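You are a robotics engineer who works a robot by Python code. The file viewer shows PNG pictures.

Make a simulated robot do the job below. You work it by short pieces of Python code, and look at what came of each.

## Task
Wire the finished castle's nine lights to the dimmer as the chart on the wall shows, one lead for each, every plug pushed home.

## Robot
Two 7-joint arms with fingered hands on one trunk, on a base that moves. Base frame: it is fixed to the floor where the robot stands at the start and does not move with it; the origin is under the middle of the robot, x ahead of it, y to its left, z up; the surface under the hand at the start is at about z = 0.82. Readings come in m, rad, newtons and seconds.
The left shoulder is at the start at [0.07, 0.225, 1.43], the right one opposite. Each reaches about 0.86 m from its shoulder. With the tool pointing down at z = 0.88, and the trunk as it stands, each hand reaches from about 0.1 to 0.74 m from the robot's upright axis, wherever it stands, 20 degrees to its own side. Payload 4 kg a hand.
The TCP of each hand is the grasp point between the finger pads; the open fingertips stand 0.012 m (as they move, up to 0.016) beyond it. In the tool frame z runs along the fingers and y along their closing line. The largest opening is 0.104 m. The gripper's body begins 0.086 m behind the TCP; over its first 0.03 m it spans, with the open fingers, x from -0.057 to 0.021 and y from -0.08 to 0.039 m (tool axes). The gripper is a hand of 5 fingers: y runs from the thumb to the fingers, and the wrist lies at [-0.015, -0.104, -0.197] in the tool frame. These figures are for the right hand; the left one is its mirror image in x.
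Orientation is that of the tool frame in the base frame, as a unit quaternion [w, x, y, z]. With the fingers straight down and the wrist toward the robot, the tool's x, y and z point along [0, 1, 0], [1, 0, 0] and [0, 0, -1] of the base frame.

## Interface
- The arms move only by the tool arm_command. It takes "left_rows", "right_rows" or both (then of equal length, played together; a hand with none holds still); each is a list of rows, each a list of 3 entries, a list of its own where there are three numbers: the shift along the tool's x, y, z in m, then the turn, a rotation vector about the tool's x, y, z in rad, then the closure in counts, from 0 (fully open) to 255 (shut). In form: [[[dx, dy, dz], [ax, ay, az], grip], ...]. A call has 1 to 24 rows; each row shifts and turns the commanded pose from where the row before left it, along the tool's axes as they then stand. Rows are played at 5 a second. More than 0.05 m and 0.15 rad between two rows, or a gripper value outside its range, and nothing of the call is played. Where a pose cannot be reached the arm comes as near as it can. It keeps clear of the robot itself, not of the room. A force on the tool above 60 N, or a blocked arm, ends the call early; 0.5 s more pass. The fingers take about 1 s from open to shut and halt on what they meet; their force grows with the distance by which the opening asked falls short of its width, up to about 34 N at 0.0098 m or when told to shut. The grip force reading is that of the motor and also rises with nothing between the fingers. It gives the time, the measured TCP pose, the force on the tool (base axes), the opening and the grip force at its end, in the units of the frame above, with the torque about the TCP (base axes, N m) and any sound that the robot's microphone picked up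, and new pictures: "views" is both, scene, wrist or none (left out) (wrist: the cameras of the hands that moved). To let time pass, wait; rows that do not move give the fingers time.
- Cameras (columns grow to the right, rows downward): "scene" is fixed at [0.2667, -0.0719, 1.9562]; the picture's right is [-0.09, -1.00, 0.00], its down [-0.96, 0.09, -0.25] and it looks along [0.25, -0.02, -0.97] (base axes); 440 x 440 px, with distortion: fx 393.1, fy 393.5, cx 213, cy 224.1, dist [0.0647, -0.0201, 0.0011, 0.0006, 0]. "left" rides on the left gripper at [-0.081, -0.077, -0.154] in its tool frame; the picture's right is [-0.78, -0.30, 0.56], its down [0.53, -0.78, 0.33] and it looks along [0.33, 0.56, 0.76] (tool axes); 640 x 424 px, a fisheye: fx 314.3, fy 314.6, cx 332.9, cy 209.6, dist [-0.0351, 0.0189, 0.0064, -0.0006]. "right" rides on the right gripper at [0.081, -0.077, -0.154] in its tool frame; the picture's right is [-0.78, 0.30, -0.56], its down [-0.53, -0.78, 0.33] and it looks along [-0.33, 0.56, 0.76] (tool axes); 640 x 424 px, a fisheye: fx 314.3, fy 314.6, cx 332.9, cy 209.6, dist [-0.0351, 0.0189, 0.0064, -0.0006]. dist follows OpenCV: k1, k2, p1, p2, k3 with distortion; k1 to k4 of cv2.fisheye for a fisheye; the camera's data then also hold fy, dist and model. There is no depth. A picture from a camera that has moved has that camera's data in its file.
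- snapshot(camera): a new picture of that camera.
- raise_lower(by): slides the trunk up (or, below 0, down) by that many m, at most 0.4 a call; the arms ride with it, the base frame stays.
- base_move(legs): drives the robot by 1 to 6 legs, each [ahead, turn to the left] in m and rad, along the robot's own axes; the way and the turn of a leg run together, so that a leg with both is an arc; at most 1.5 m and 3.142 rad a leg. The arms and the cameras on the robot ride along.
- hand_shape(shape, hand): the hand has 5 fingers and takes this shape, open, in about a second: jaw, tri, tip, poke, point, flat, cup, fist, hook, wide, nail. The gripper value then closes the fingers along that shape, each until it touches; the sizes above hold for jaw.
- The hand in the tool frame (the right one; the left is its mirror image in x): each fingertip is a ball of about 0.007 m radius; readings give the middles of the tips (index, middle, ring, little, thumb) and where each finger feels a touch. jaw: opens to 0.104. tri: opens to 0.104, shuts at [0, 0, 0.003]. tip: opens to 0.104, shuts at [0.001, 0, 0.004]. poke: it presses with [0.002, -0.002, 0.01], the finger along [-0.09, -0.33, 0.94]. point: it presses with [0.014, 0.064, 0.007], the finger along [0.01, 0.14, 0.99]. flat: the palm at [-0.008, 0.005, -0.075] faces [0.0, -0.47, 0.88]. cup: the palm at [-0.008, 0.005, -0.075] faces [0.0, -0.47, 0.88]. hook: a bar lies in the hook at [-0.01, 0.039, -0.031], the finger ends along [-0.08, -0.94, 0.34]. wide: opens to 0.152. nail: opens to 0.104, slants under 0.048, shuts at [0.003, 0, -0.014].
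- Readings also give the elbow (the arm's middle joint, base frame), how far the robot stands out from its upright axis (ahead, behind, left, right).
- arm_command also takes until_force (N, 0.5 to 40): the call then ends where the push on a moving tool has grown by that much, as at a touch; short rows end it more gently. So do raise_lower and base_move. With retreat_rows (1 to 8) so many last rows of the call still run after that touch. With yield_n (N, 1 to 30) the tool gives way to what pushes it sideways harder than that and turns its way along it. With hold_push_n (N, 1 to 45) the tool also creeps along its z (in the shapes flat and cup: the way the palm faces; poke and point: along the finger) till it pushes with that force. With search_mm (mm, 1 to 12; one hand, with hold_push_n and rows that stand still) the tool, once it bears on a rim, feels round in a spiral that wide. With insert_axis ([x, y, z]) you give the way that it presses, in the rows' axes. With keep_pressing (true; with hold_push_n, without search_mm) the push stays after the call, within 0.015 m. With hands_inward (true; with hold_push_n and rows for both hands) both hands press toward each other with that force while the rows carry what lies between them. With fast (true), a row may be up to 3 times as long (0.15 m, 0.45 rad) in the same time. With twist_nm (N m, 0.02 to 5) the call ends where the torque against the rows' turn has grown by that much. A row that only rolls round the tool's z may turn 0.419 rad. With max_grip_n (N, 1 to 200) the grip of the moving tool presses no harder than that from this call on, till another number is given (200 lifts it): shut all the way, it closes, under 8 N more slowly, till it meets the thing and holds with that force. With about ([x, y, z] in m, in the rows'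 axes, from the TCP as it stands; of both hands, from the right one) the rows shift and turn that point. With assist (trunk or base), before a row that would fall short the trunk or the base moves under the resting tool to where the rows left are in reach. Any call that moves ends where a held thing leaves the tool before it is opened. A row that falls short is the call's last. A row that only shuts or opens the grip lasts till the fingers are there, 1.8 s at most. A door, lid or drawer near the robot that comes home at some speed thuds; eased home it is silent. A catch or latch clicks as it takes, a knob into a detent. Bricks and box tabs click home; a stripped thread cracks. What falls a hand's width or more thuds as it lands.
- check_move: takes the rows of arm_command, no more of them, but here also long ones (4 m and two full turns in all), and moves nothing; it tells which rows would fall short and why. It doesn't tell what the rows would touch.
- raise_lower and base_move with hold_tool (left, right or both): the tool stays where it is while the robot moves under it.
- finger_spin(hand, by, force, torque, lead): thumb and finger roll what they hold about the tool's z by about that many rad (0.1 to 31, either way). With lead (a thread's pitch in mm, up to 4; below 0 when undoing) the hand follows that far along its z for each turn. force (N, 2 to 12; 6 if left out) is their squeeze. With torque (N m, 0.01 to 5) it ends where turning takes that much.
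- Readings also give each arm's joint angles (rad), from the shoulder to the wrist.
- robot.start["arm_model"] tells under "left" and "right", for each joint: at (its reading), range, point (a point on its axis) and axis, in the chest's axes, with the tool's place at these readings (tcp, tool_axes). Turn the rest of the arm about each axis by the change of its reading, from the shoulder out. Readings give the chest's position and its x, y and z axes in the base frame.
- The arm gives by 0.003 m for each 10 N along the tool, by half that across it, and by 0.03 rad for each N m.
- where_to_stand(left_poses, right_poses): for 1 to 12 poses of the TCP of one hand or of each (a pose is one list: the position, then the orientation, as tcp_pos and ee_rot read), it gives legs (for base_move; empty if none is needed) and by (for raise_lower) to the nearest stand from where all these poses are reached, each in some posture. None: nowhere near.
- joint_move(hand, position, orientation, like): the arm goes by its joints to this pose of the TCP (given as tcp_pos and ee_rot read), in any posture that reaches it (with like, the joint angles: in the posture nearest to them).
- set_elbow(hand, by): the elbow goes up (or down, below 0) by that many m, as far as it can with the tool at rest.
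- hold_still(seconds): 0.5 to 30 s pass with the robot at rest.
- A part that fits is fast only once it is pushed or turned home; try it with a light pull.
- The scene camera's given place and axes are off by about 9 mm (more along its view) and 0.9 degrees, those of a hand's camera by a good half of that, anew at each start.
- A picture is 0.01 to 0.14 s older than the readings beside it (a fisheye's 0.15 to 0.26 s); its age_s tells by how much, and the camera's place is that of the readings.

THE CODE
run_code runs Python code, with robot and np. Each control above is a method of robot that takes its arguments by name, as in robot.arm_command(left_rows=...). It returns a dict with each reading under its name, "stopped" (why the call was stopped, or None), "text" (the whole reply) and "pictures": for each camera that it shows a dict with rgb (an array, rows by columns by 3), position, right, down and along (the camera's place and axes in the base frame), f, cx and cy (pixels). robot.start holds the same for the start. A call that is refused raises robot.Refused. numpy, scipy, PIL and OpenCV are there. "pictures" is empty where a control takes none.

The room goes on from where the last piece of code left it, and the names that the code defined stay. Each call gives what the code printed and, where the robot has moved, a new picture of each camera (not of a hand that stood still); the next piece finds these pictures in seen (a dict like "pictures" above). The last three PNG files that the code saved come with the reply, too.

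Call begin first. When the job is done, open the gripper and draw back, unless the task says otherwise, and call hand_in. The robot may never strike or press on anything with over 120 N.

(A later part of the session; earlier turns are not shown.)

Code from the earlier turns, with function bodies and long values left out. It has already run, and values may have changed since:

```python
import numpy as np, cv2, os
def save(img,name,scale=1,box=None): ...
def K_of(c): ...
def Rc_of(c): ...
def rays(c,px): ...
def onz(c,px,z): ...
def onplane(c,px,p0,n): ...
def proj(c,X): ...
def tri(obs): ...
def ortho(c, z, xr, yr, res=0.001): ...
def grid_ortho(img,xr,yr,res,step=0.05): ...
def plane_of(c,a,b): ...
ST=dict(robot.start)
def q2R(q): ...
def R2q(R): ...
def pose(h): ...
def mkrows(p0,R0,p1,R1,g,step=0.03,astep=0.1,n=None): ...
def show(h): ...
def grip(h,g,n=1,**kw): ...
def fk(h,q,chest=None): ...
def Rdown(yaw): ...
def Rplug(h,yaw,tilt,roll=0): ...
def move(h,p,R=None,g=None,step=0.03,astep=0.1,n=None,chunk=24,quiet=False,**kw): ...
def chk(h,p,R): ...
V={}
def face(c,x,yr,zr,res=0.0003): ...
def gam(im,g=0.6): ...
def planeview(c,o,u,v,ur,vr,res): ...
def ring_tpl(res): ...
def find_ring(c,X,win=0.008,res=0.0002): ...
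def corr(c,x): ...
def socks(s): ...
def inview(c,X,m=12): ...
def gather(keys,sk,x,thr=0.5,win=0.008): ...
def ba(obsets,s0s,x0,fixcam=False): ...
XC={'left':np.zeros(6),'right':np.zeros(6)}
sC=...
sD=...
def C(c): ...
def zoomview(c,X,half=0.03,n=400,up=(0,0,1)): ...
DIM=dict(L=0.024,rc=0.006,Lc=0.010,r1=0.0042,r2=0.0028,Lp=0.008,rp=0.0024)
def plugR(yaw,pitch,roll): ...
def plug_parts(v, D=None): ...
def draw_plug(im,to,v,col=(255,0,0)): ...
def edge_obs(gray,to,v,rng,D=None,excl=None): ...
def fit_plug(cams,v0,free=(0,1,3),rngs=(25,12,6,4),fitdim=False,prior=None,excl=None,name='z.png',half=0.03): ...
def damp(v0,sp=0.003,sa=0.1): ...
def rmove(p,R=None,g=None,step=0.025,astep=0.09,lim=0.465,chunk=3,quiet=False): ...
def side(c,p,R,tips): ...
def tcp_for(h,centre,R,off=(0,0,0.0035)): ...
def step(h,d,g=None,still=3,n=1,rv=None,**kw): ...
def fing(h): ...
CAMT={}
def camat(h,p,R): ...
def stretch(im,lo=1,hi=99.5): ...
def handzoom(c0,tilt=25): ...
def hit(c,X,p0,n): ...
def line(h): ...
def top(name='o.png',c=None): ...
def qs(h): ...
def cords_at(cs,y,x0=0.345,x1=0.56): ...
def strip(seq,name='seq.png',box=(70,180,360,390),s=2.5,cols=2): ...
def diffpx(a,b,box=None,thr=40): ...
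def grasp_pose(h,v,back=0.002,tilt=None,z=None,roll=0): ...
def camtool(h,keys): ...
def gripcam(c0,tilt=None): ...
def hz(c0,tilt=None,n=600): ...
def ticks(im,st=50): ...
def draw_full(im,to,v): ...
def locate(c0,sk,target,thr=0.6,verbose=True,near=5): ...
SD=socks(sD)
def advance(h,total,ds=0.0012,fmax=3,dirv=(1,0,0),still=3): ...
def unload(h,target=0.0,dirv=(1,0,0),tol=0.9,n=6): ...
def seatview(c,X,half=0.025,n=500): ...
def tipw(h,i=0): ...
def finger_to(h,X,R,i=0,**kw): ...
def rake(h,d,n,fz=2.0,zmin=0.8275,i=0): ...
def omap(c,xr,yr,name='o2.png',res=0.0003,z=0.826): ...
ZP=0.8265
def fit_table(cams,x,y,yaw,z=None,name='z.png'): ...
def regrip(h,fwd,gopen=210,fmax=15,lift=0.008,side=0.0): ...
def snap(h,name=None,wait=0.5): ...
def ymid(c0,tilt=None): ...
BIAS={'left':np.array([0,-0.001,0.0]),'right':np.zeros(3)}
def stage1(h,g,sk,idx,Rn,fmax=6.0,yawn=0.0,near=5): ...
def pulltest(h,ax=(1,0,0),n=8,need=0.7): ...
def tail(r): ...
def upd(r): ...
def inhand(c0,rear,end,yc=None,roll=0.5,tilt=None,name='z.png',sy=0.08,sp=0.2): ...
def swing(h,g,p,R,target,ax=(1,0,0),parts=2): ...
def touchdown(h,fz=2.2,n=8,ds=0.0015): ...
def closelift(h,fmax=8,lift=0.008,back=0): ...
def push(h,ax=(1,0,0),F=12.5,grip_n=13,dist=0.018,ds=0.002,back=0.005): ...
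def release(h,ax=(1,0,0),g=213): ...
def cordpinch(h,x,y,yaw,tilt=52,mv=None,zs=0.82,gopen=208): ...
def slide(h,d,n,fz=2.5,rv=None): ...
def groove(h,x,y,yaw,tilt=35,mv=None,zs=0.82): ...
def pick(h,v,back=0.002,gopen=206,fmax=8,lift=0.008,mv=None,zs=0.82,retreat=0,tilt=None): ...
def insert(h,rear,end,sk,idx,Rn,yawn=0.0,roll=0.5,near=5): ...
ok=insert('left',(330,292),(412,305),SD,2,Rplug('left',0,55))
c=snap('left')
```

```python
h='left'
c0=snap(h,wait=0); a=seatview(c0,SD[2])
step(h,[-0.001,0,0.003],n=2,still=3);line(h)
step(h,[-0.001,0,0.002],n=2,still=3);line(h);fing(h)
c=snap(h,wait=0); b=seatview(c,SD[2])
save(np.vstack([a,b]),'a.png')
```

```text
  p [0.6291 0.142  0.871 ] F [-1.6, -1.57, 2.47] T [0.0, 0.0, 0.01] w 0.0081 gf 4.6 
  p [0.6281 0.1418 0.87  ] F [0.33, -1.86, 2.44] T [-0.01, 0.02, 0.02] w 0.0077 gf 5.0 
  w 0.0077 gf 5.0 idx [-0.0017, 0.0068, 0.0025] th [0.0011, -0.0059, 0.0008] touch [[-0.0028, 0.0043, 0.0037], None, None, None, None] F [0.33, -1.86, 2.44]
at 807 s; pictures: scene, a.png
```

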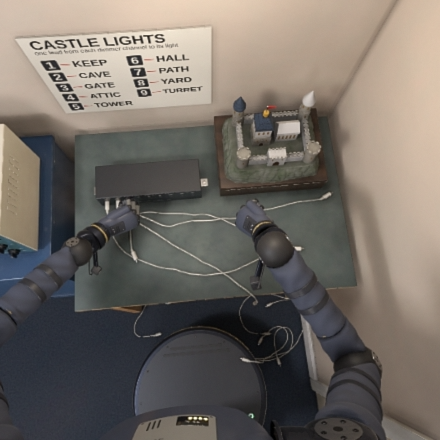

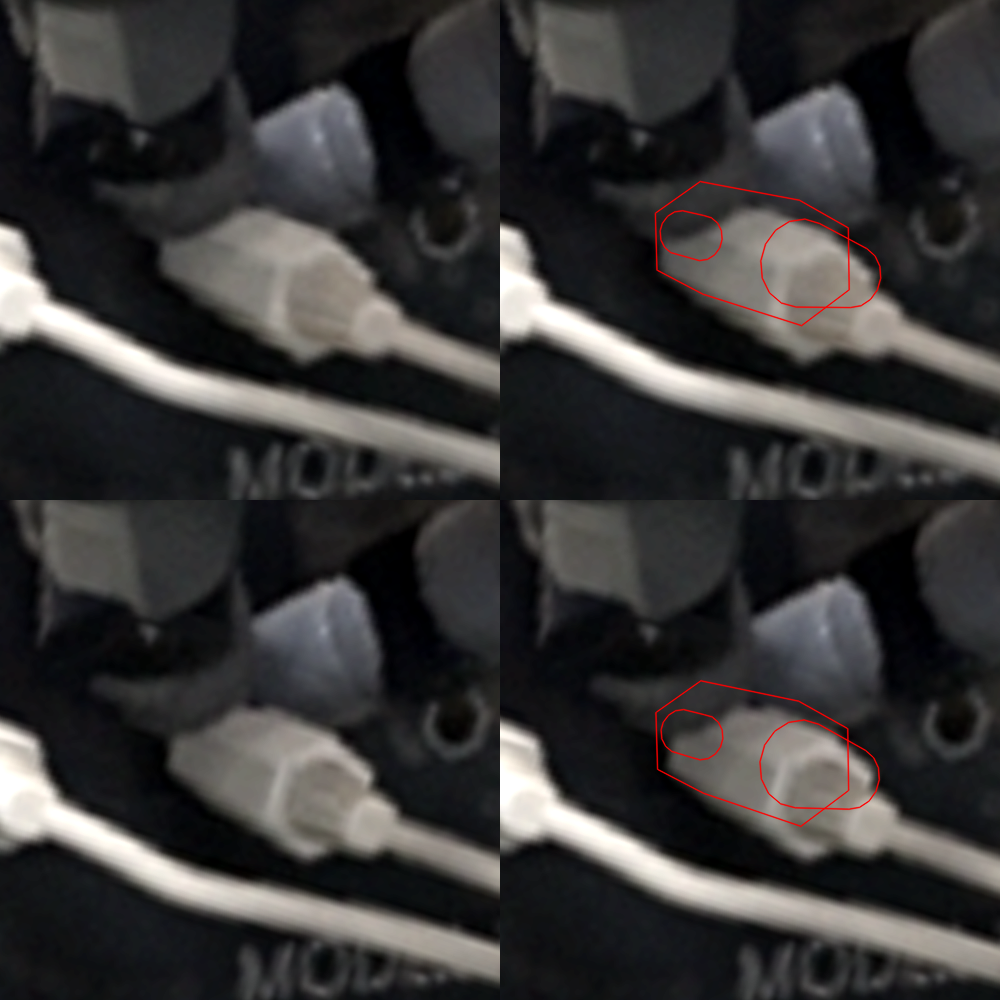

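```python
step(h,[-0.001,0,0.004],n=2,still=3);line(h)
step(h,[0,0,0.004],n=2,still=3);line(h);fing(h)
c=snap(h,wait=0); a=seatview(c,SD[2])
step(h,[0,0,0.004],g=213,n=2,still=3);line(h);fing(h)
c=snap(h,'s4',wait=0); b=seatview(c,SD[2])
save(np.vstack([a,b]),'a.png')
```

```text
p [0.627  0.1415 0.8724] F [-0.34, -0.3, 0.21] T [-0.01, 0.0, 0.0] w 0.0 gf 5.7 stopped in row 4 (left hand): the held thing left the tool; the commanded pose is now the measured one
  p [0.6258 0.1425 0.8764] F [-0.05, 0.23, 0.1] T [0.0, 0.02, -0.01] w 0.0 gf 13.3 
  w 0.0 gf 13.3 idx [-0.001, 0.0026, 0.0039] th [0.0023, -0.0052, 0.0023] touch None F [-0.05, 0.23, 0.1]
  p [0.6261 0.1423 0.8802] F [0.02, -0.1, -0.1] T [0.04, -0.03, -0.02] w 0.0195 gf 0.0 
  w 0.0195 gf 0.0 idx [-0.0014, 0.0149, 0.004] th [0.0004, -0.0167, 0.0029] touch None F [0.02, -0.1, -0.1]
at 815 s; pictures: scene, left, a.png
```

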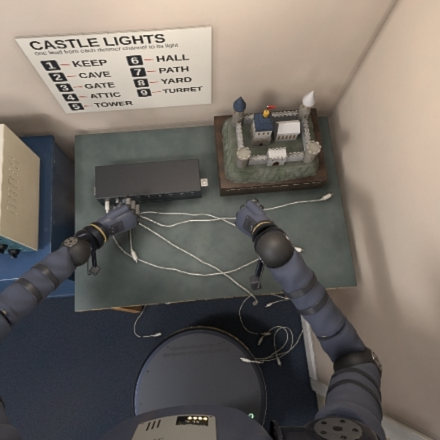

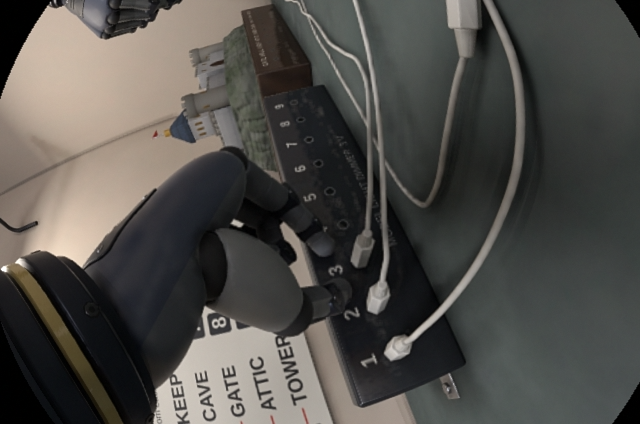

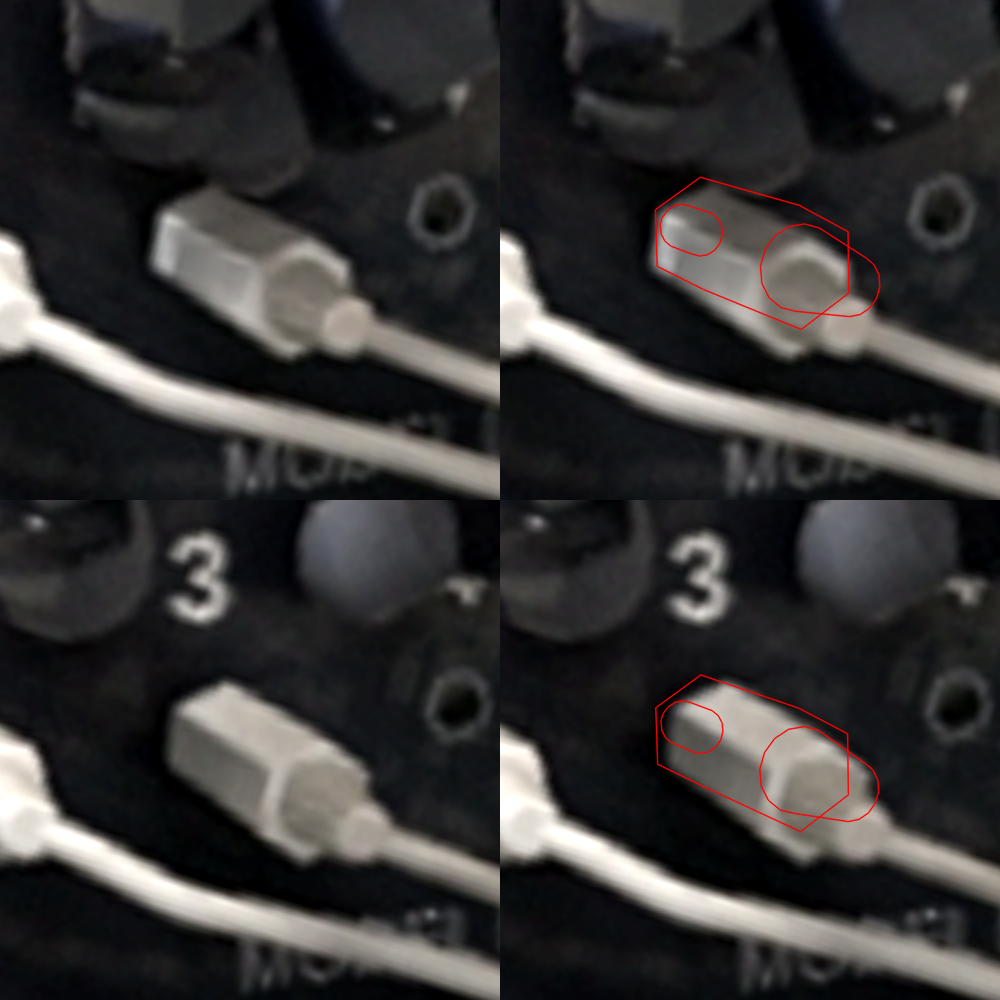

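```python
c=V['s4'];p,Rm=locate(c,SD,2);print(p,pose(h)[0])
v0=[SD[2][0]-0.0145,SD[2][1],SD[2][2]-0.002,0,-0.1,0.5]
v=fit_plug([C(c)],v0,free=(0,2,3,4,5),rngs=(14,10,6,4),half=0.025,prior=None)
print(v[:3]-SD[2])
```

```text
  rings [(4, 0.75), (5, 0.87), (6, 0.81), (7, 0.77), (8, 0.79)] shift [ 0.1888  0.3534 -0.5991] res 0.6
[0.6261 0.1426 0.8812] [0.6261 0.1423 0.8802]
plug [0.6246 0.1418 0.8601] [ 0.4  5.7 40.6] n [44] med 0.53
[-0.015   0.     -0.0013]
at 815 s; pictures: z.png
```

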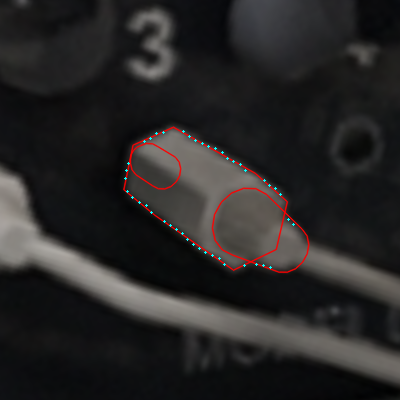

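```python
def goto_vis(h,ptarget,R,sk,idx,tol=0.0007,its=3,near=5,**kw):
    """put the TCP at ptarget in the sockets' frame, by the rings in view"""
    for it in range(its):
        c=snap(h,'g',wait=0.5 if it==0 else 0);p,Rm=locate(c,sk,idx,near=near,verbose=False)
        e=np.array(ptarget)-p;print('  err mm',(e*1000).round(1))
        if np.abs(e).max()<tol: break
        step(h,e,n=max(1,int(np.abs(e).max()/0.003)),still=3,**kw);line(h)
        if ST['stopped']: break
    return c
Rn=Rplug(h,0,50,6)
tipsmid=np.array([0.0,-0.0009,0.0035])
tgt=SD[2]+np.array([-0.021,0,-0.0028])-Rn@tipsmid
print(tgt)
move(h,tgt+[0,0,0.014],Rn,step=0.006)
move(h,tgt+[0,0,0.0],Rn,step=0.002,until_force=2)
step(h,[0,0,0],still=3);line(h);fing(h)
c=snap(h,'s5',wait=0);p,Rm=locate(c,SD,2);print((p-tgt)*1000)
save(np.hstack([ticks(hz(c,50)[0]),cv2.resize(seatview(c,SD[2])[:,500:],(600,600))]),'a.png')
```

```text
[0.6159 0.1407 0.8607]
left t=818.9 p [0.6168 0.14   0.8767] F [ 1.3 -1.3  0.4] w 0.0195 gf 0.0 elb [0.2955 0.414  1.1962] out [0.633, 0.27, 0.486, 0.44] stop None
left t=821.4 p [0.6169 0.1402 0.8607] F [ 0.1 -0.8  0.9] w 0.0163 gf 0.0 elb [0.2904 0.4068 1.1826] out [0.633, 0.27, 0.478, 0.441] stop None
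  p [0.6169 0.1399 0.8607] F [0.09, -0.65, 0.62] T [0.0, 0.01, -0.02] w 0.0178 gf 0.1 
  w 0.0178 gf 0.1 idx [-0.0014, 0.0149, 0.004] th [-0.0002, -0.0163, 0.0041] touch [None, None, None, None, [-0.0012, -0.0255, 0.0022]] F [0.09, -0.65, 0.62]
  rings [(7, 0.77), (8, 0.7)] shift [-0.0715 -0.1249 -0.1659] res 0.6
[ 0.2039  0.2484 -1.1657]
at 823 s; pictures: scene, left, a.png
```

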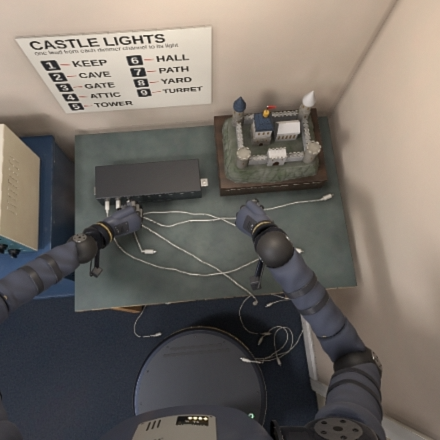

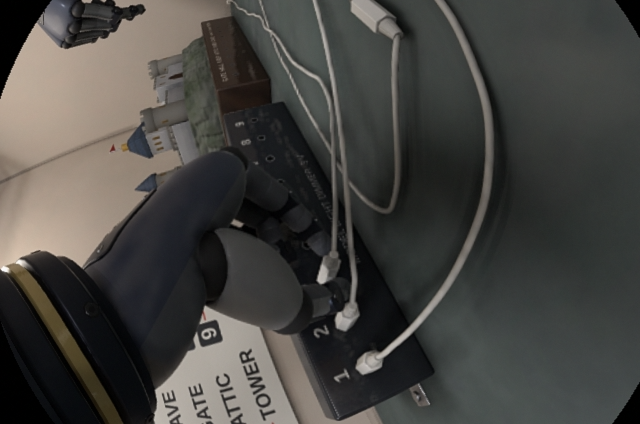

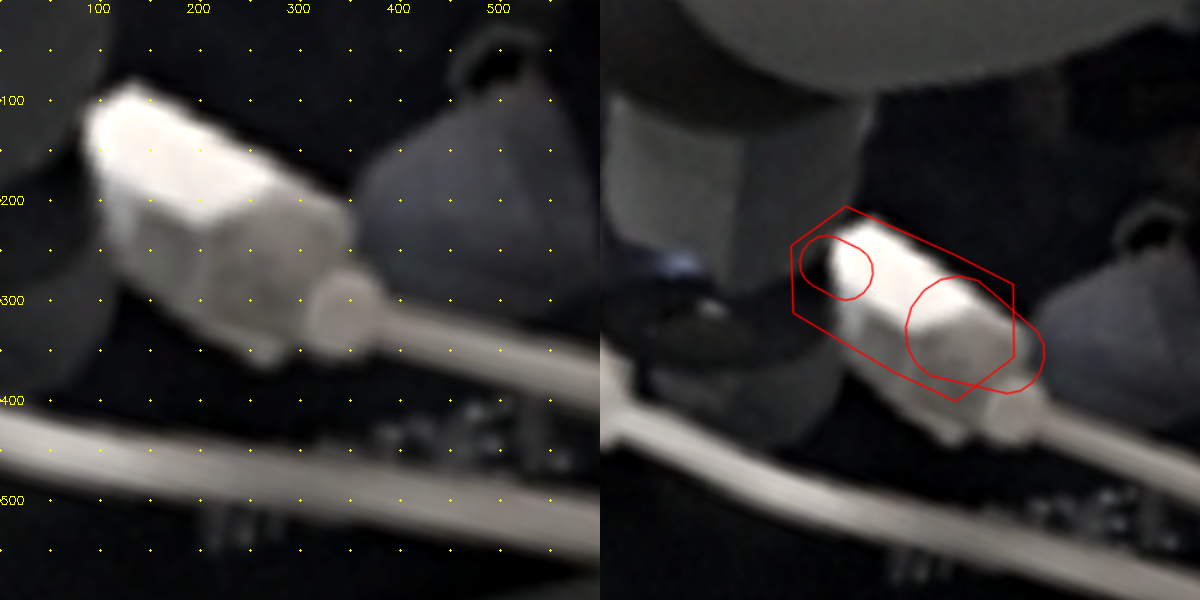

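```python
grip(h,255,3,max_grip_n=10);line(h);fing(h)
grip(h,255,3,max_grip_n=22);line(h);fing(h)
c=snap(h,'s6',wait=0);z0=ticks(hz(c,50)[0])
step(h,[0.0005,0,0.0015],still=3);line(h)
ok=False
if ST[h+'_grip_width']>0.006:
    ok=push(h,F=14,grip_n=22,dist=0.016);print(ok);fing(h)
c=snap(h,'s7',wait=0);p,Rm=locate(c,SD,2);print((p-SD[2])*1000)
save(np.hstack([z0,ticks(hz(c,50)[0])]),'a.png')
```

```text
p [0.6171 0.1402 0.8604] F [-0.05, -0.28, 0.07] T [0.0, 0.01, -0.02] w 0.0064 gf 4.7 
  w 0.0064 gf 4.7 idx [-0.001, 0.0111, 0.0033] th [-0.0002, -0.0098, 0.0038] touch [[0.0013, 0.0068, 0.0027], None, None, None, [0.0015, -0.005, 0.0018]] F [-0.05, -0.28, 0.07]
  p [0.6172 0.1404 0.8603] F [1.08, -0.28, 0.38] T [-0.01, -0.02, -0.03] w 0.0065 gf 10.1 
  w 0.0065 gf 10.1 idx [-0.0011, 0.0103, 0.0042] th [0.0001, -0.0105, 0.0035] touch [[-0.0004, 0.0061, 0.003], None, None, None, [0.0009, -0.0046, 0.0021]] F [1.08, -0.28, 0.38]
  p [0.6173 0.1402 0.8612] F [0.13, -0.21, -0.43] T [0.02, 0.0, 0.02] w 0.0065 gf 9.7 
!! heard: snap
left t=832.4 p [0.6232 0.1394 0.8599] F [-8.   0.1 -2.1] w 0.0054 gf 21.9 elb [0.2961 0.4021 1.187 ] out [0.638, 0.27, 0.474, 0.44] stop None
  p [0.6232 0.1395 0.8599] F [-7.98, -0.54, -1.83] T [-0.02, 0.02, -0.07] w 0.0054 gf 22.0 
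True
  w 0.0054 gf 22.0 idx [-0.0011, 0.0103, 0.0042] th [-0.002, -0.0086, 0.0027] touch [[0.0005, 0.0062, 0.0028], None, None, None, [-0.0015, -0.0054, 0.0015]] F [-7.98, -0.54, -1.83]
  rings [(6, 0.81), (7, 0.79), (8, 0.72)] shift [0.253  0.0738 0.1845] res 0.7
[-15.9506  -1.8156  -1.5869]
at 834 s; pictures: scene, left, a.png
```

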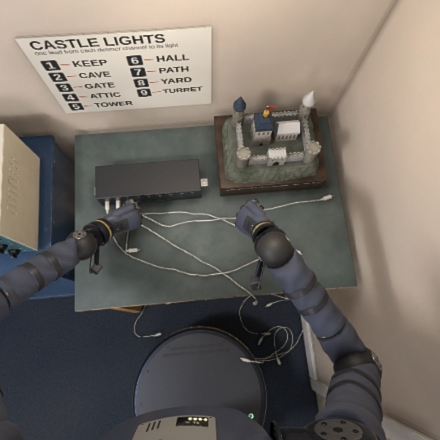

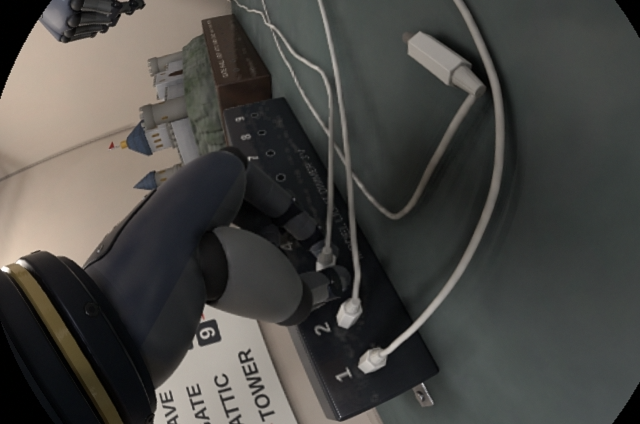

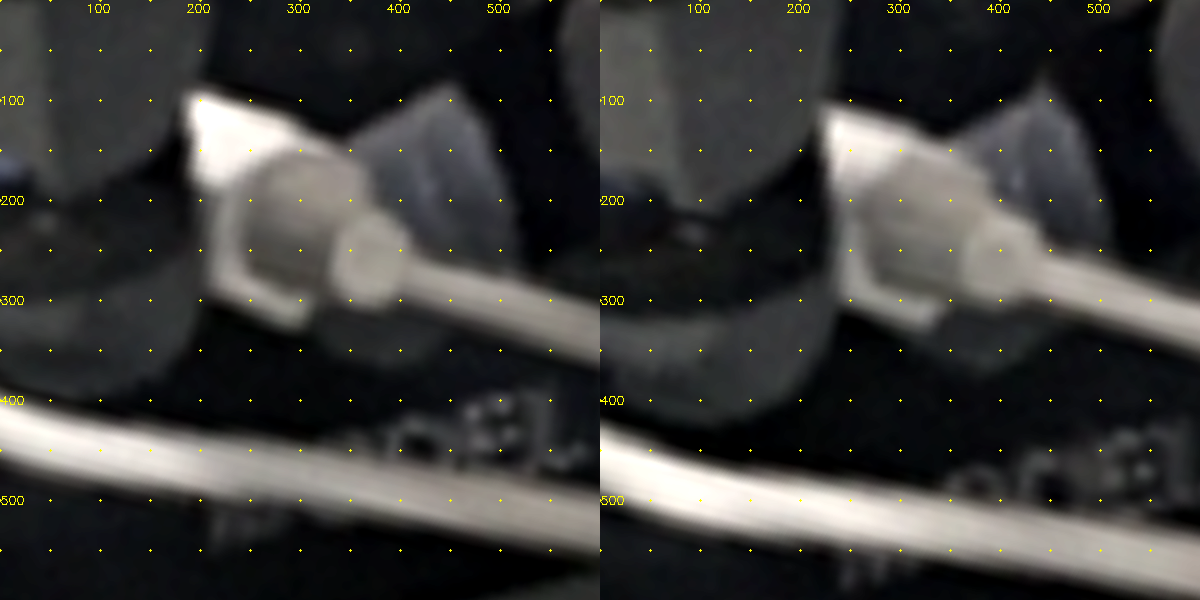

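```python
pl=release(h,g=216);print('pull',pl)
c=snap(h,'s4');a=seatview(c,SD[2]);save(a,'a.png')
move(h,[0.52,0.20,0.98],Rplug(h,0,45),g=200)
upd(robot.hold_still(seconds=1))
top()
```

```text
p [0.6233 0.1411 0.86  ] F [-4.51, -0.16, -2.2] T [-0.01, 0.04, 0.01] w 0.0053 gf 21.9 
  p [0.6218 0.1435 0.8606] F [-1.62, -0.67, -2.74] T [-0.01, 0.02, -0.01] w 0.0052 gf 21.9 
  p [0.6206 0.1441 0.8596] F [3.0, -0.03, -2.8] T [0.02, 0.06, -0.01] w 0.0047 gf 22.0 
  p [0.6203 0.142  0.8606] F [0.35, 0.08, -0.56] T [-0.03, -0.03, 0.02] w 0.0142 gf 0.0 
left t=844.6 p [0.6152 0.1438 0.8911] F [ 0.7  0.1 -0.3] w 0.0142 gf 0.1 elb [0.298  0.4204 1.2108] out [0.632, 0.27, 0.494, 0.44] stop None
pull 3.0
left t=847.7 p [0.5221 0.1984 0.9807] F [ 1.   1.  -0.4] w 0.0204 gf 0.1 elb [0.2292 0.512  1.2918] out [0.561, 0.27, 0.584, 0.44] stop None
at 850 s; pictures: scene, left, a.png, o.png
```

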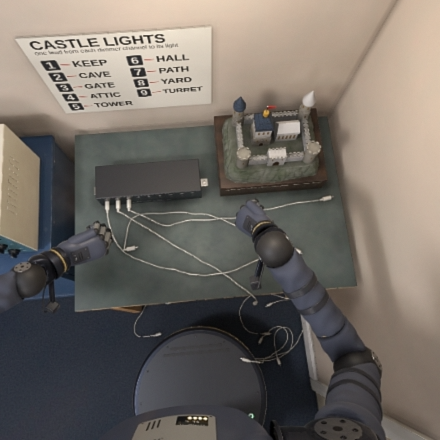

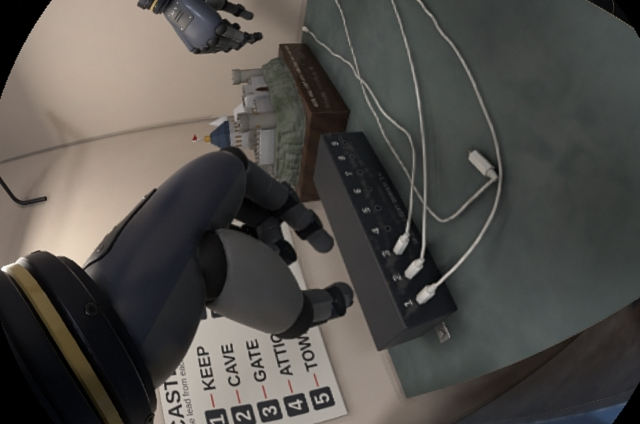

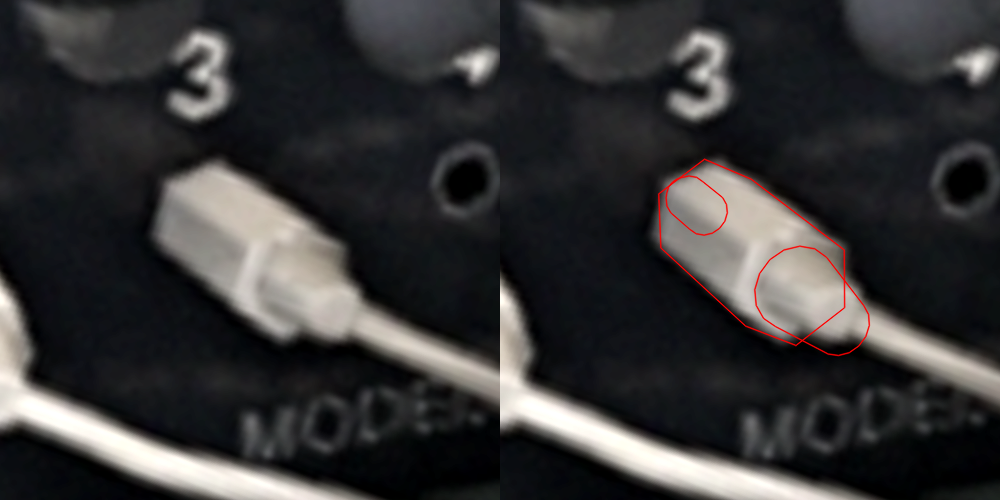

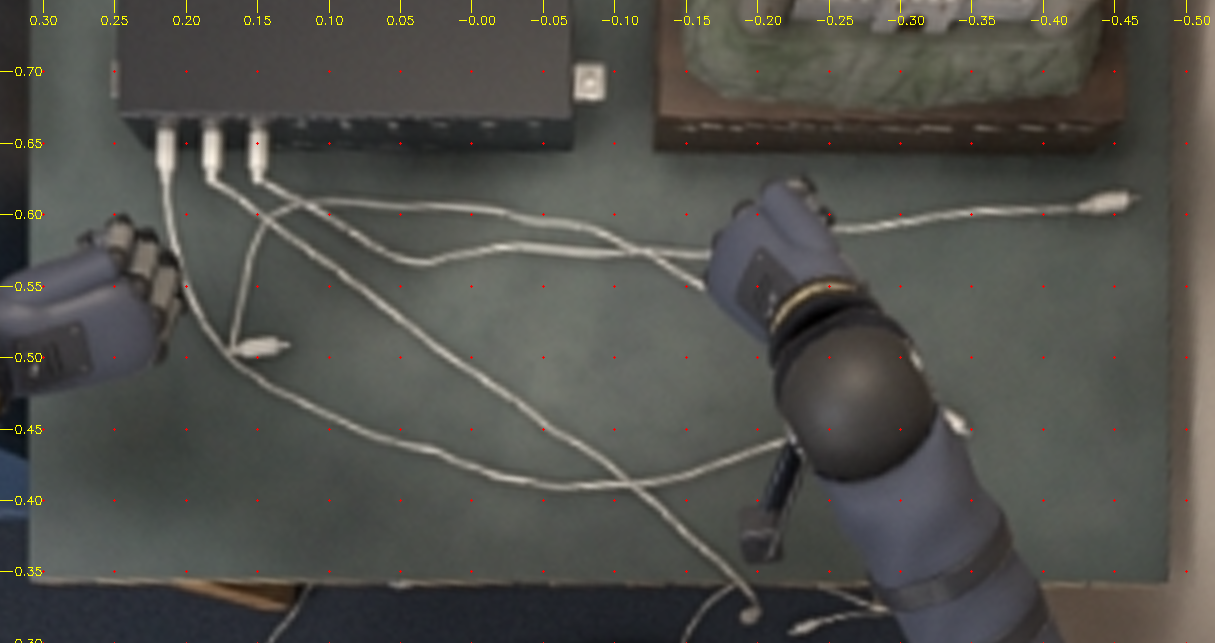

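```python
h='right'
plan=[([0.54,-0.22,0.94],(-30,50,20)),([0.58,-0.22,0.92],(-12,52,25)),([0.56,-0.15,0.93],(0,50,10))]
for i,(p,a) in enumerate(plan):
    rmove(p,Rplug(h,*a),quiet=True)
    if ST['stopped'] or ST['short']: break
    c=snap(h,'R%d'%i)
save(np.vstack([V['R%d'%i]['rgb'] for i in range(3)]),'a.png')
save(np.vstack([stretch(face(V['R%d'%i],0.642,(-0.45,-0.11),(0.82,0.89),0.0003)) for i in range(3)]),'b.png')
```

```text
right t=854.1 p [ 0.5405 -0.2193  0.9403] F [ 0.1  1.3 -0.1] w 0.0283 gf 0.0 elb [ 0.1429 -0.3733  1.0665] out [0.568, 0.27, 0.584, 0.45] stop None
  lowered elbow [0.1378, -0.3475, 1.0493]
right t=858.7 p [ 0.5788 -0.2212  0.92  ] F [-0.2  0.3 -0.6] w 0.0283 gf 0.0 elb [ 0.1431 -0.3576  1.0612] out [0.599, 0.27, 0.584, 0.433] stop None
right t=861.7 p [ 0.5618 -0.1491  0.9303] F [-0.5  0.6  0.6] w 0.0283 gf 0.2 elb [ 0.1458 -0.3708  1.0658] out [0.578, 0.27, 0.584, 0.448] stop None
at 863 s; pictures: scene, right, a.png, b.png
```

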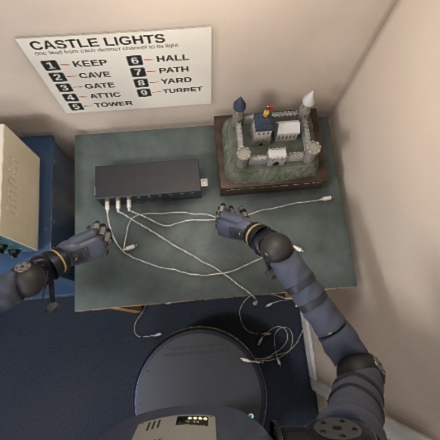

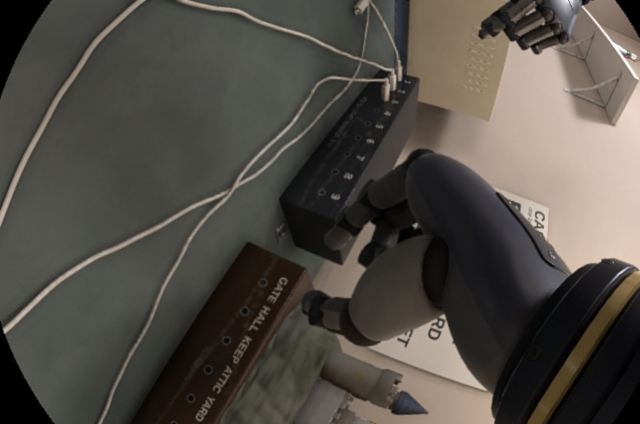

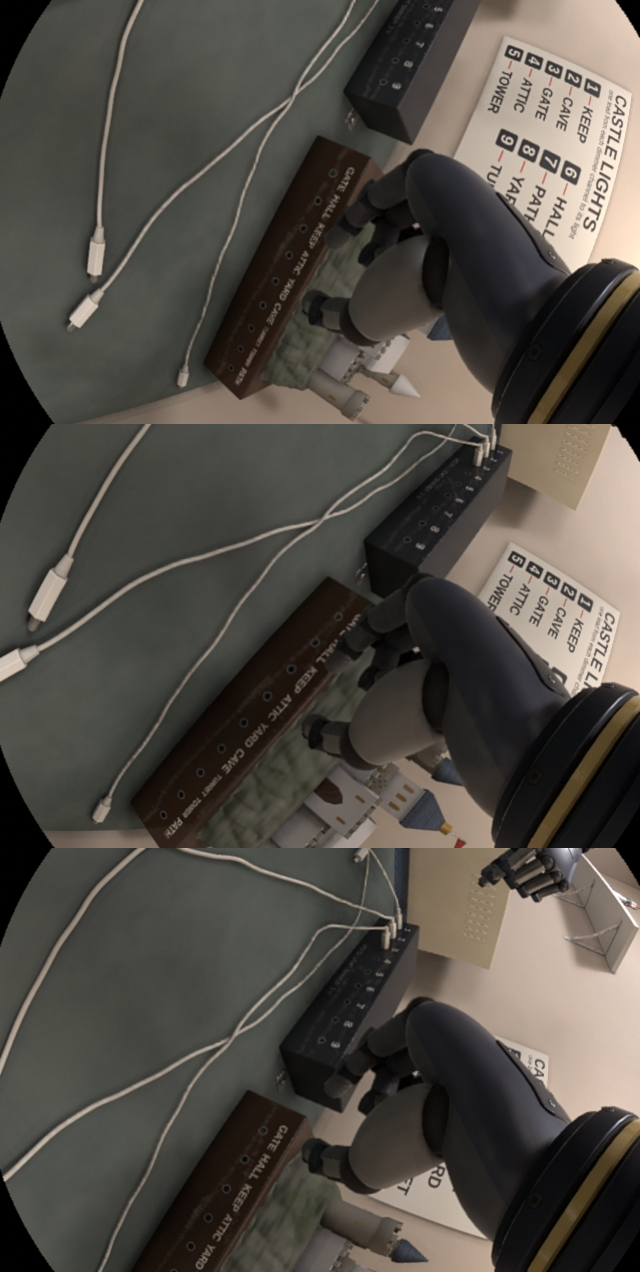

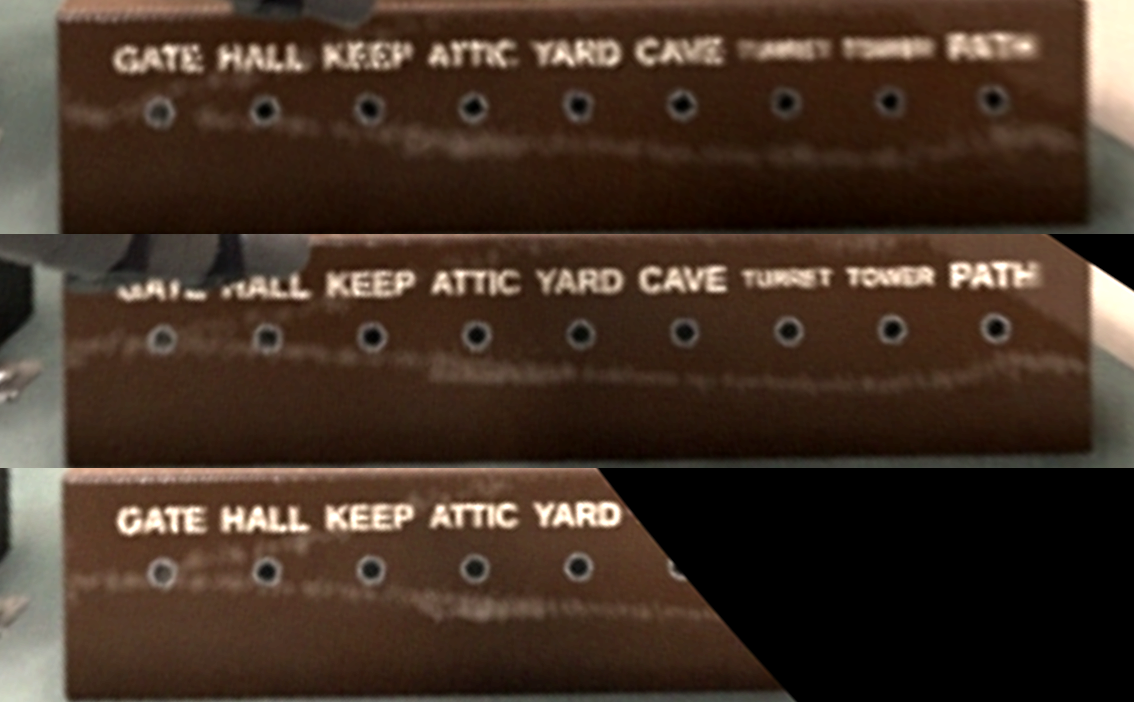

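```python
plan=[([0.59,-0.03,0.905],(0,52,0)),([0.56,0.0,0.94],(-25,40,0)),([0.56,-0.10,0.92],(-40,45,0)),([0.60,-0.17,0.89],(0,52,5)),([0.60,-0.24,0.885],(0,54,15)),([0.58,-0.20,0.95],(-15,30,10))]
for i,(p,a) in enumerate(plan):
    rmove(p,Rplug(h,*a),quiet=True)
    if ST['stopped'] or ST['short']: break
    c=snap(h,'R%d'%(i+3))
keys=['R%d'%i for i in range(9) if 'R%d'%i in V]
CAMT['right']=camtool('right',keys)
x=np.zeros(6);sc=sC.copy();sd=sD.copy()
for it in range(2):
    oc=gather(keys,socks(sc),x,0.6,0.008 if it==0 else 0.004);od=gather(keys,socks(sd),x,0.6,0.008 if it==0 else 0.004)
    od=[o for o in od if o[1]>=3]
    x,(sc,sd)=ba([oc,od],[sc,sd],x)
```

```text
right t=868.1 p [ 0.5893 -0.0285  0.905 ] F [0.4 0.8 0.2] w 0.0283 gf 0.1 elb [ 0.1742 -0.2884  1.0423] out [0.606, 0.27, 0.584, 0.362] stop None
right t=871.7 p [0.5611 0.0009 0.9414] F [0.1 0.3 0.1] w 0.0283 gf 0.0 elb [ 0.1696 -0.2315  1.0361] out [0.586, 0.27, 0.584, 0.308] stop None
right t=875.1 p [ 0.5591 -0.1001  0.9181] F [-0.1  0.8 -0.5] w 0.0283 gf 0.0 elb [ 0.1531 -0.2944  1.0396] out [0.586, 0.27, 0.583, 0.365] stop None
  lowered elbow [0.1714, -0.3871, 1.0832]
elbow too near the wall
right t=880.0 p [ 0.5906 -0.1528  0.8957] F [ 0.7 -1.2 -0.5] w 0.0283 gf 0.1 elb [ 0.1714 -0.3871  1.0832] out [0.609, 0.27, 0.584, 0.468] stop None
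  lowered elbow [0.1658, -0.4068, 1.0919]
elbow too near the wall
right t=883.7 p [ 0.5979 -0.2191  0.8876] F [-0.6 -0.3 -0.8] w 0.0283 gf 0.0 elb [ 0.1658 -0.4068  1.0919] out [0.613, 0.27, 0.584, 0.486] stop None
  lowered elbow [0.1551, -0.3196, 1.0458]
right t=888.6 p [ 0.5784 -0.2004  0.9508] F [-0.3  0.6  0.2] w 0.0283 gf 0.0 elb [ 0.1835 -0.3022  1.0503] out [0.615, 0.27, 0.584, 0.364] stop None
[ 0.0803 -0.0769 -0.1551] [0.001  0.0004 0.0009]
n 86 rms px 0.09473122123781925
cam [ 0.0031  0.0008  0.0018 -0.0008  0.0031  0.0102] sd [0.0017 0.0013 0.0011 0.0026 0.0026 0.0019]
sock [ 0.642  -0.281   0.8621  0.0048  0.031 ] sd [0.0012 0.0011 0.0019 0.0037 0.0001]
sock [0.6401 0.0782 0.862  0.0047 0.0309] sd [0.0012 0.0013 0.0019 0.0043 0.0001]
['R0', 'R1', 'R2', 'R3', 'R4', 'R5', 'R6', 'R7', 'R8']
[[ 0.1183  0.0219  0.0655 -0.1939  0.2512  0.6499]
 [-0.0858 -0.5825  0.1472  0.5848 -0.5692  0.0896]
 [ 0.0502 -0.1166 -0.6609  0.4785  0.58    0.6657]
 [-0.4403 -0.1153  0.1806  0.0835 -1.4341 -0.2389]
 [-0.1521 -0.0208  0.209   0.1355 -0.2662  0.2371]
 [ 0.804   0.3503 -0.4628 -0.3045  1.5641 -0.8985]
 [-0.2581  0.2034  0.7479 -1.5171 -0.4446  0.7205]
 [ 0.256   0.1762  0.089  -0.4494  0.719   0.2459]
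 [ 0.0103 -0.0252 -0.3912  0.854  -0.1614 -1.9667]]
n 80 rms px 0.10119974361153755
cam [ 0.003   0.0009  0.0016 -0.0011  0.0031  0.0098] sd [0.0017 0.0013 0.0012 0.0027 0.0027 0.0019]
sock [ 0.6418 -0.2814  0.8622  0.0055  0.031 ] sd [0.0012 0.0011 0.0018 0.0038 0.0001]
sock [0.64   0.0779 0.862  0.0061 0.0309] sd [0.0012 0.0013 0.0018 0.0047 0.0001]
['R0', 'R1', 'R2', 'R3', 'R4', 'R5', 'R6', 'R7', 'R8']
[[ 0.1363  0.035   0.0245 -0.2997  0.2528  0.756 ]
 [-0.1243 -0.5448  0.1522  0.621  -0.5827  0.1704]
 [ 0.0208 -0.1312 -0.5719  0.5859  0.6133  0.8163]
 [-0.4656 -0.1389  0.1167  0.1698 -1.3652 -0.1572]
 [-0.1537 -0.0291  0.2583  0.1533 -0.2097  0.503 ]
 [ 0.8664  0.331  -0.5265 -0.4492  1.586  -1.1344]
 [-0.2272  0.2502  0.6073 -1.2174 -0.3799  0.5212]
 [ 0.2864  0.1938  0.1378 -0.4668  0.5328 -0.0808]
 [ 0.0187 -0.0434 -0.3213  0.7022 -0.1805 -1.8731]]
at 890 s; pictures: scene, right
```

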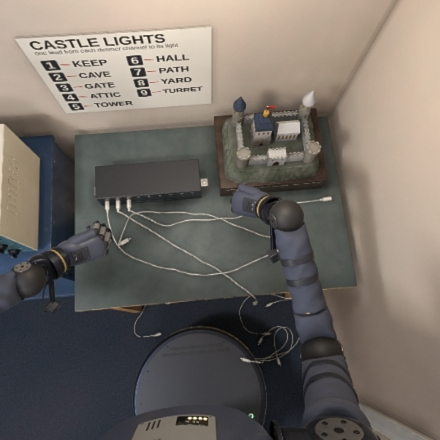

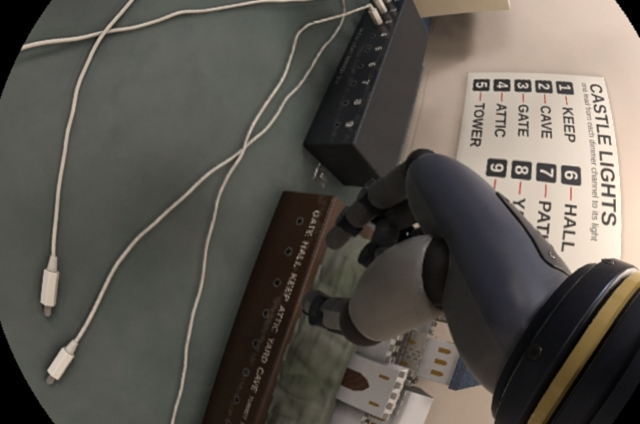

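```python
XC['right']=x;sC=sc;SC=socks(sC);sDr=sd;SDr=socks(sd)
print(SC)
a=omap(V['R8'],(0.38,0.66),(-0.48,-0.2),res=0.0004);b=omap(V['R0'],(0.38,0.66),(-0.48,-0.2),res=0.0004)
save(np.hstack([a,b]),'o2.png')
top(c=qs('scene'));
```

```text
[[ 0.6412 -0.1573  0.8622]
 [ 0.6413 -0.1883  0.8622]
 [ 0.6415 -0.2193  0.8622]
 [ 0.6417 -0.2503  0.8622]
 [ 0.6418 -0.2814  0.8622]
 [ 0.642  -0.3124  0.8622]
 [ 0.6422 -0.3434  0.8622]
 [ 0.6424 -0.3744  0.8622]
 [ 0.6425 -0.4054  0.8622]]
at 893 s; pictures: o2.png, o.png
```

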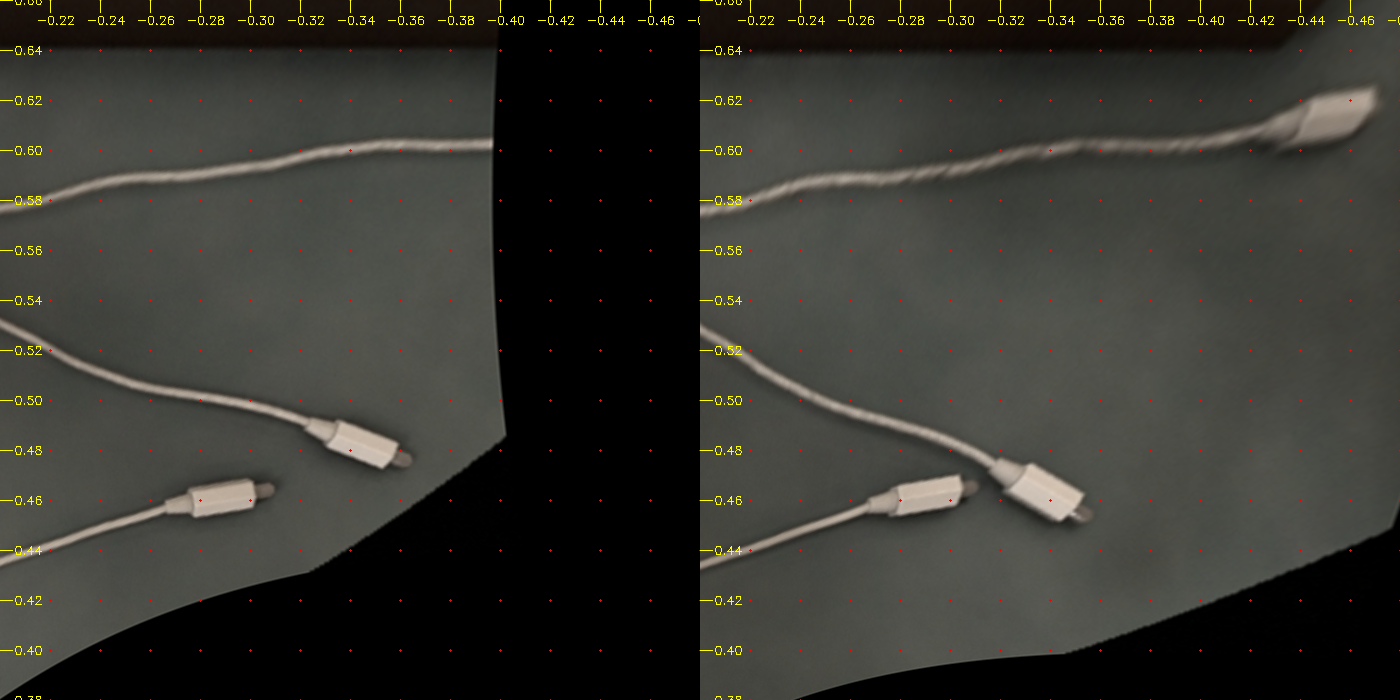

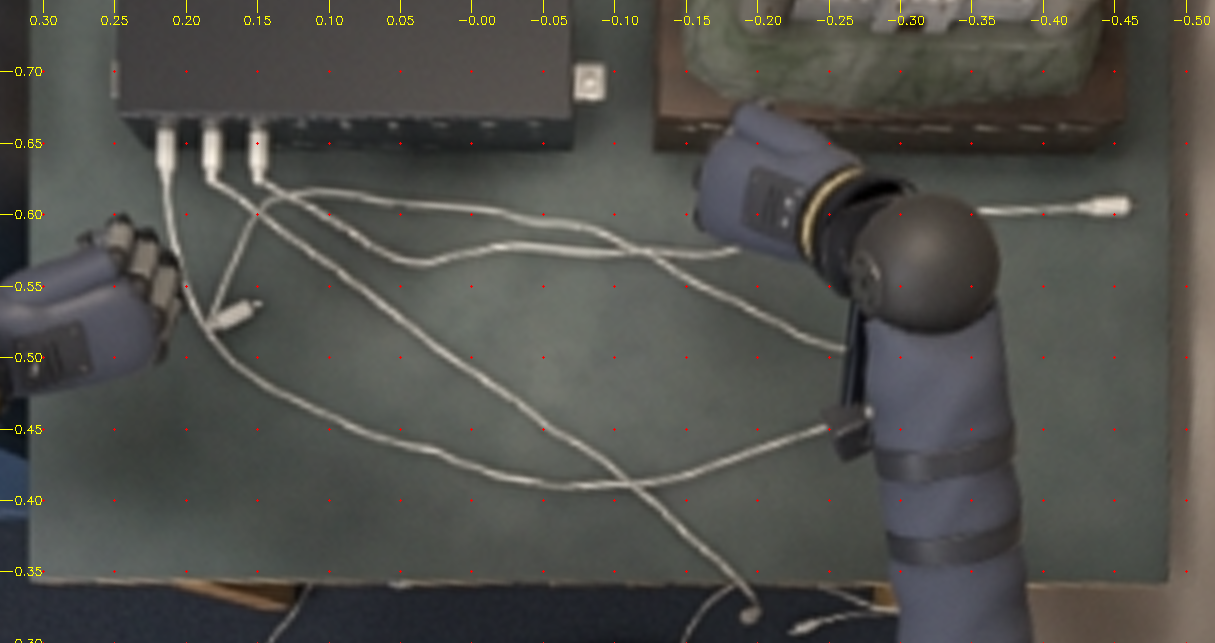

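```python
h='right'
R=Rdown(np.radians(-20))
print(chk(h,[0.48,-0.30,0.93],R))
rmove([0.48,-0.30,0.94],R,quiet=True)
upd(robot.hand_shape(shape='nail',hand=h))
for g in [0,130,170,190,200,210,220,235,255]:
    grip(h,g,2,max_grip_n=5);t=np.array(ST[h+'_fingertips']);print(g,ST[h+'_grip_width'],t[0],t[4],t[1])
grip(h,200,2)
c=snap(h,'N0');save(c['rgb'],'a.png',2)
```

```text
every row is in reach
right fingertips at the last pose, as now bent (base frame): [[0.501, -0.306, 0.926], [0.475, -0.306, 0.977], [0.466, -0.32, 0.985], [0.461, -0.33, 0.991], [0.459, -0.291, 0.927]]
right t=903.5 p [ 0.4804 -0.3006  0.9401] F [ 0.2 -0.3  0.2] w 0.0283 gf 0.1 elb [ 0.0867 -0.2949  1.0329] out [0.537, 0.27, 0.583, 0.367] stop None
0 0.0912 [-0.0002  0.0576  0.002 ] [ 0.0009 -0.0605  0.001 ] [-0.0085 -0.0029 -0.0478]
130 0.0538 [ 0.0008  0.0305 -0.0093] [-0.0002 -0.0284 -0.0121] [-0.0086 -0.0036 -0.0511]
170 0.0347 [ 0.0018  0.0248 -0.0134] [ 0.0004 -0.0259 -0.0147] [-0.0086 -0.0042 -0.0482]
190 0.0283 [ 0.0011  0.0203 -0.0146] [ 0.0016 -0.0222 -0.0156] [-0.0092 -0.0043 -0.047 ]
200 0.0218 [ 0.0026  0.0179 -0.0142] [ 0.0029 -0.0192 -0.0145] [-0.0089 -0.004  -0.0486]
210 0.0184 [ 0.0031  0.0162 -0.0142] [ 0.0028 -0.0172 -0.0148] [-0.0085 -0.0046 -0.0471]
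220 0.0136 [ 0.0028  0.0133 -0.0133] [ 0.0023 -0.0155 -0.0143] [-0.0087 -0.004  -0.048 ]
235 0.008 [ 0.0022  0.0119 -0.0127] [ 0.003  -0.0117 -0.0148] [-0.0079 -0.0033 -0.0467]
255 0.0001 [ 0.0045  0.0041 -0.0141] [ 0.0022 -0.0072 -0.0143] [-0.0081 -0.0042 -0.0502]
at 920 s; pictures: scene, right, a.png
```

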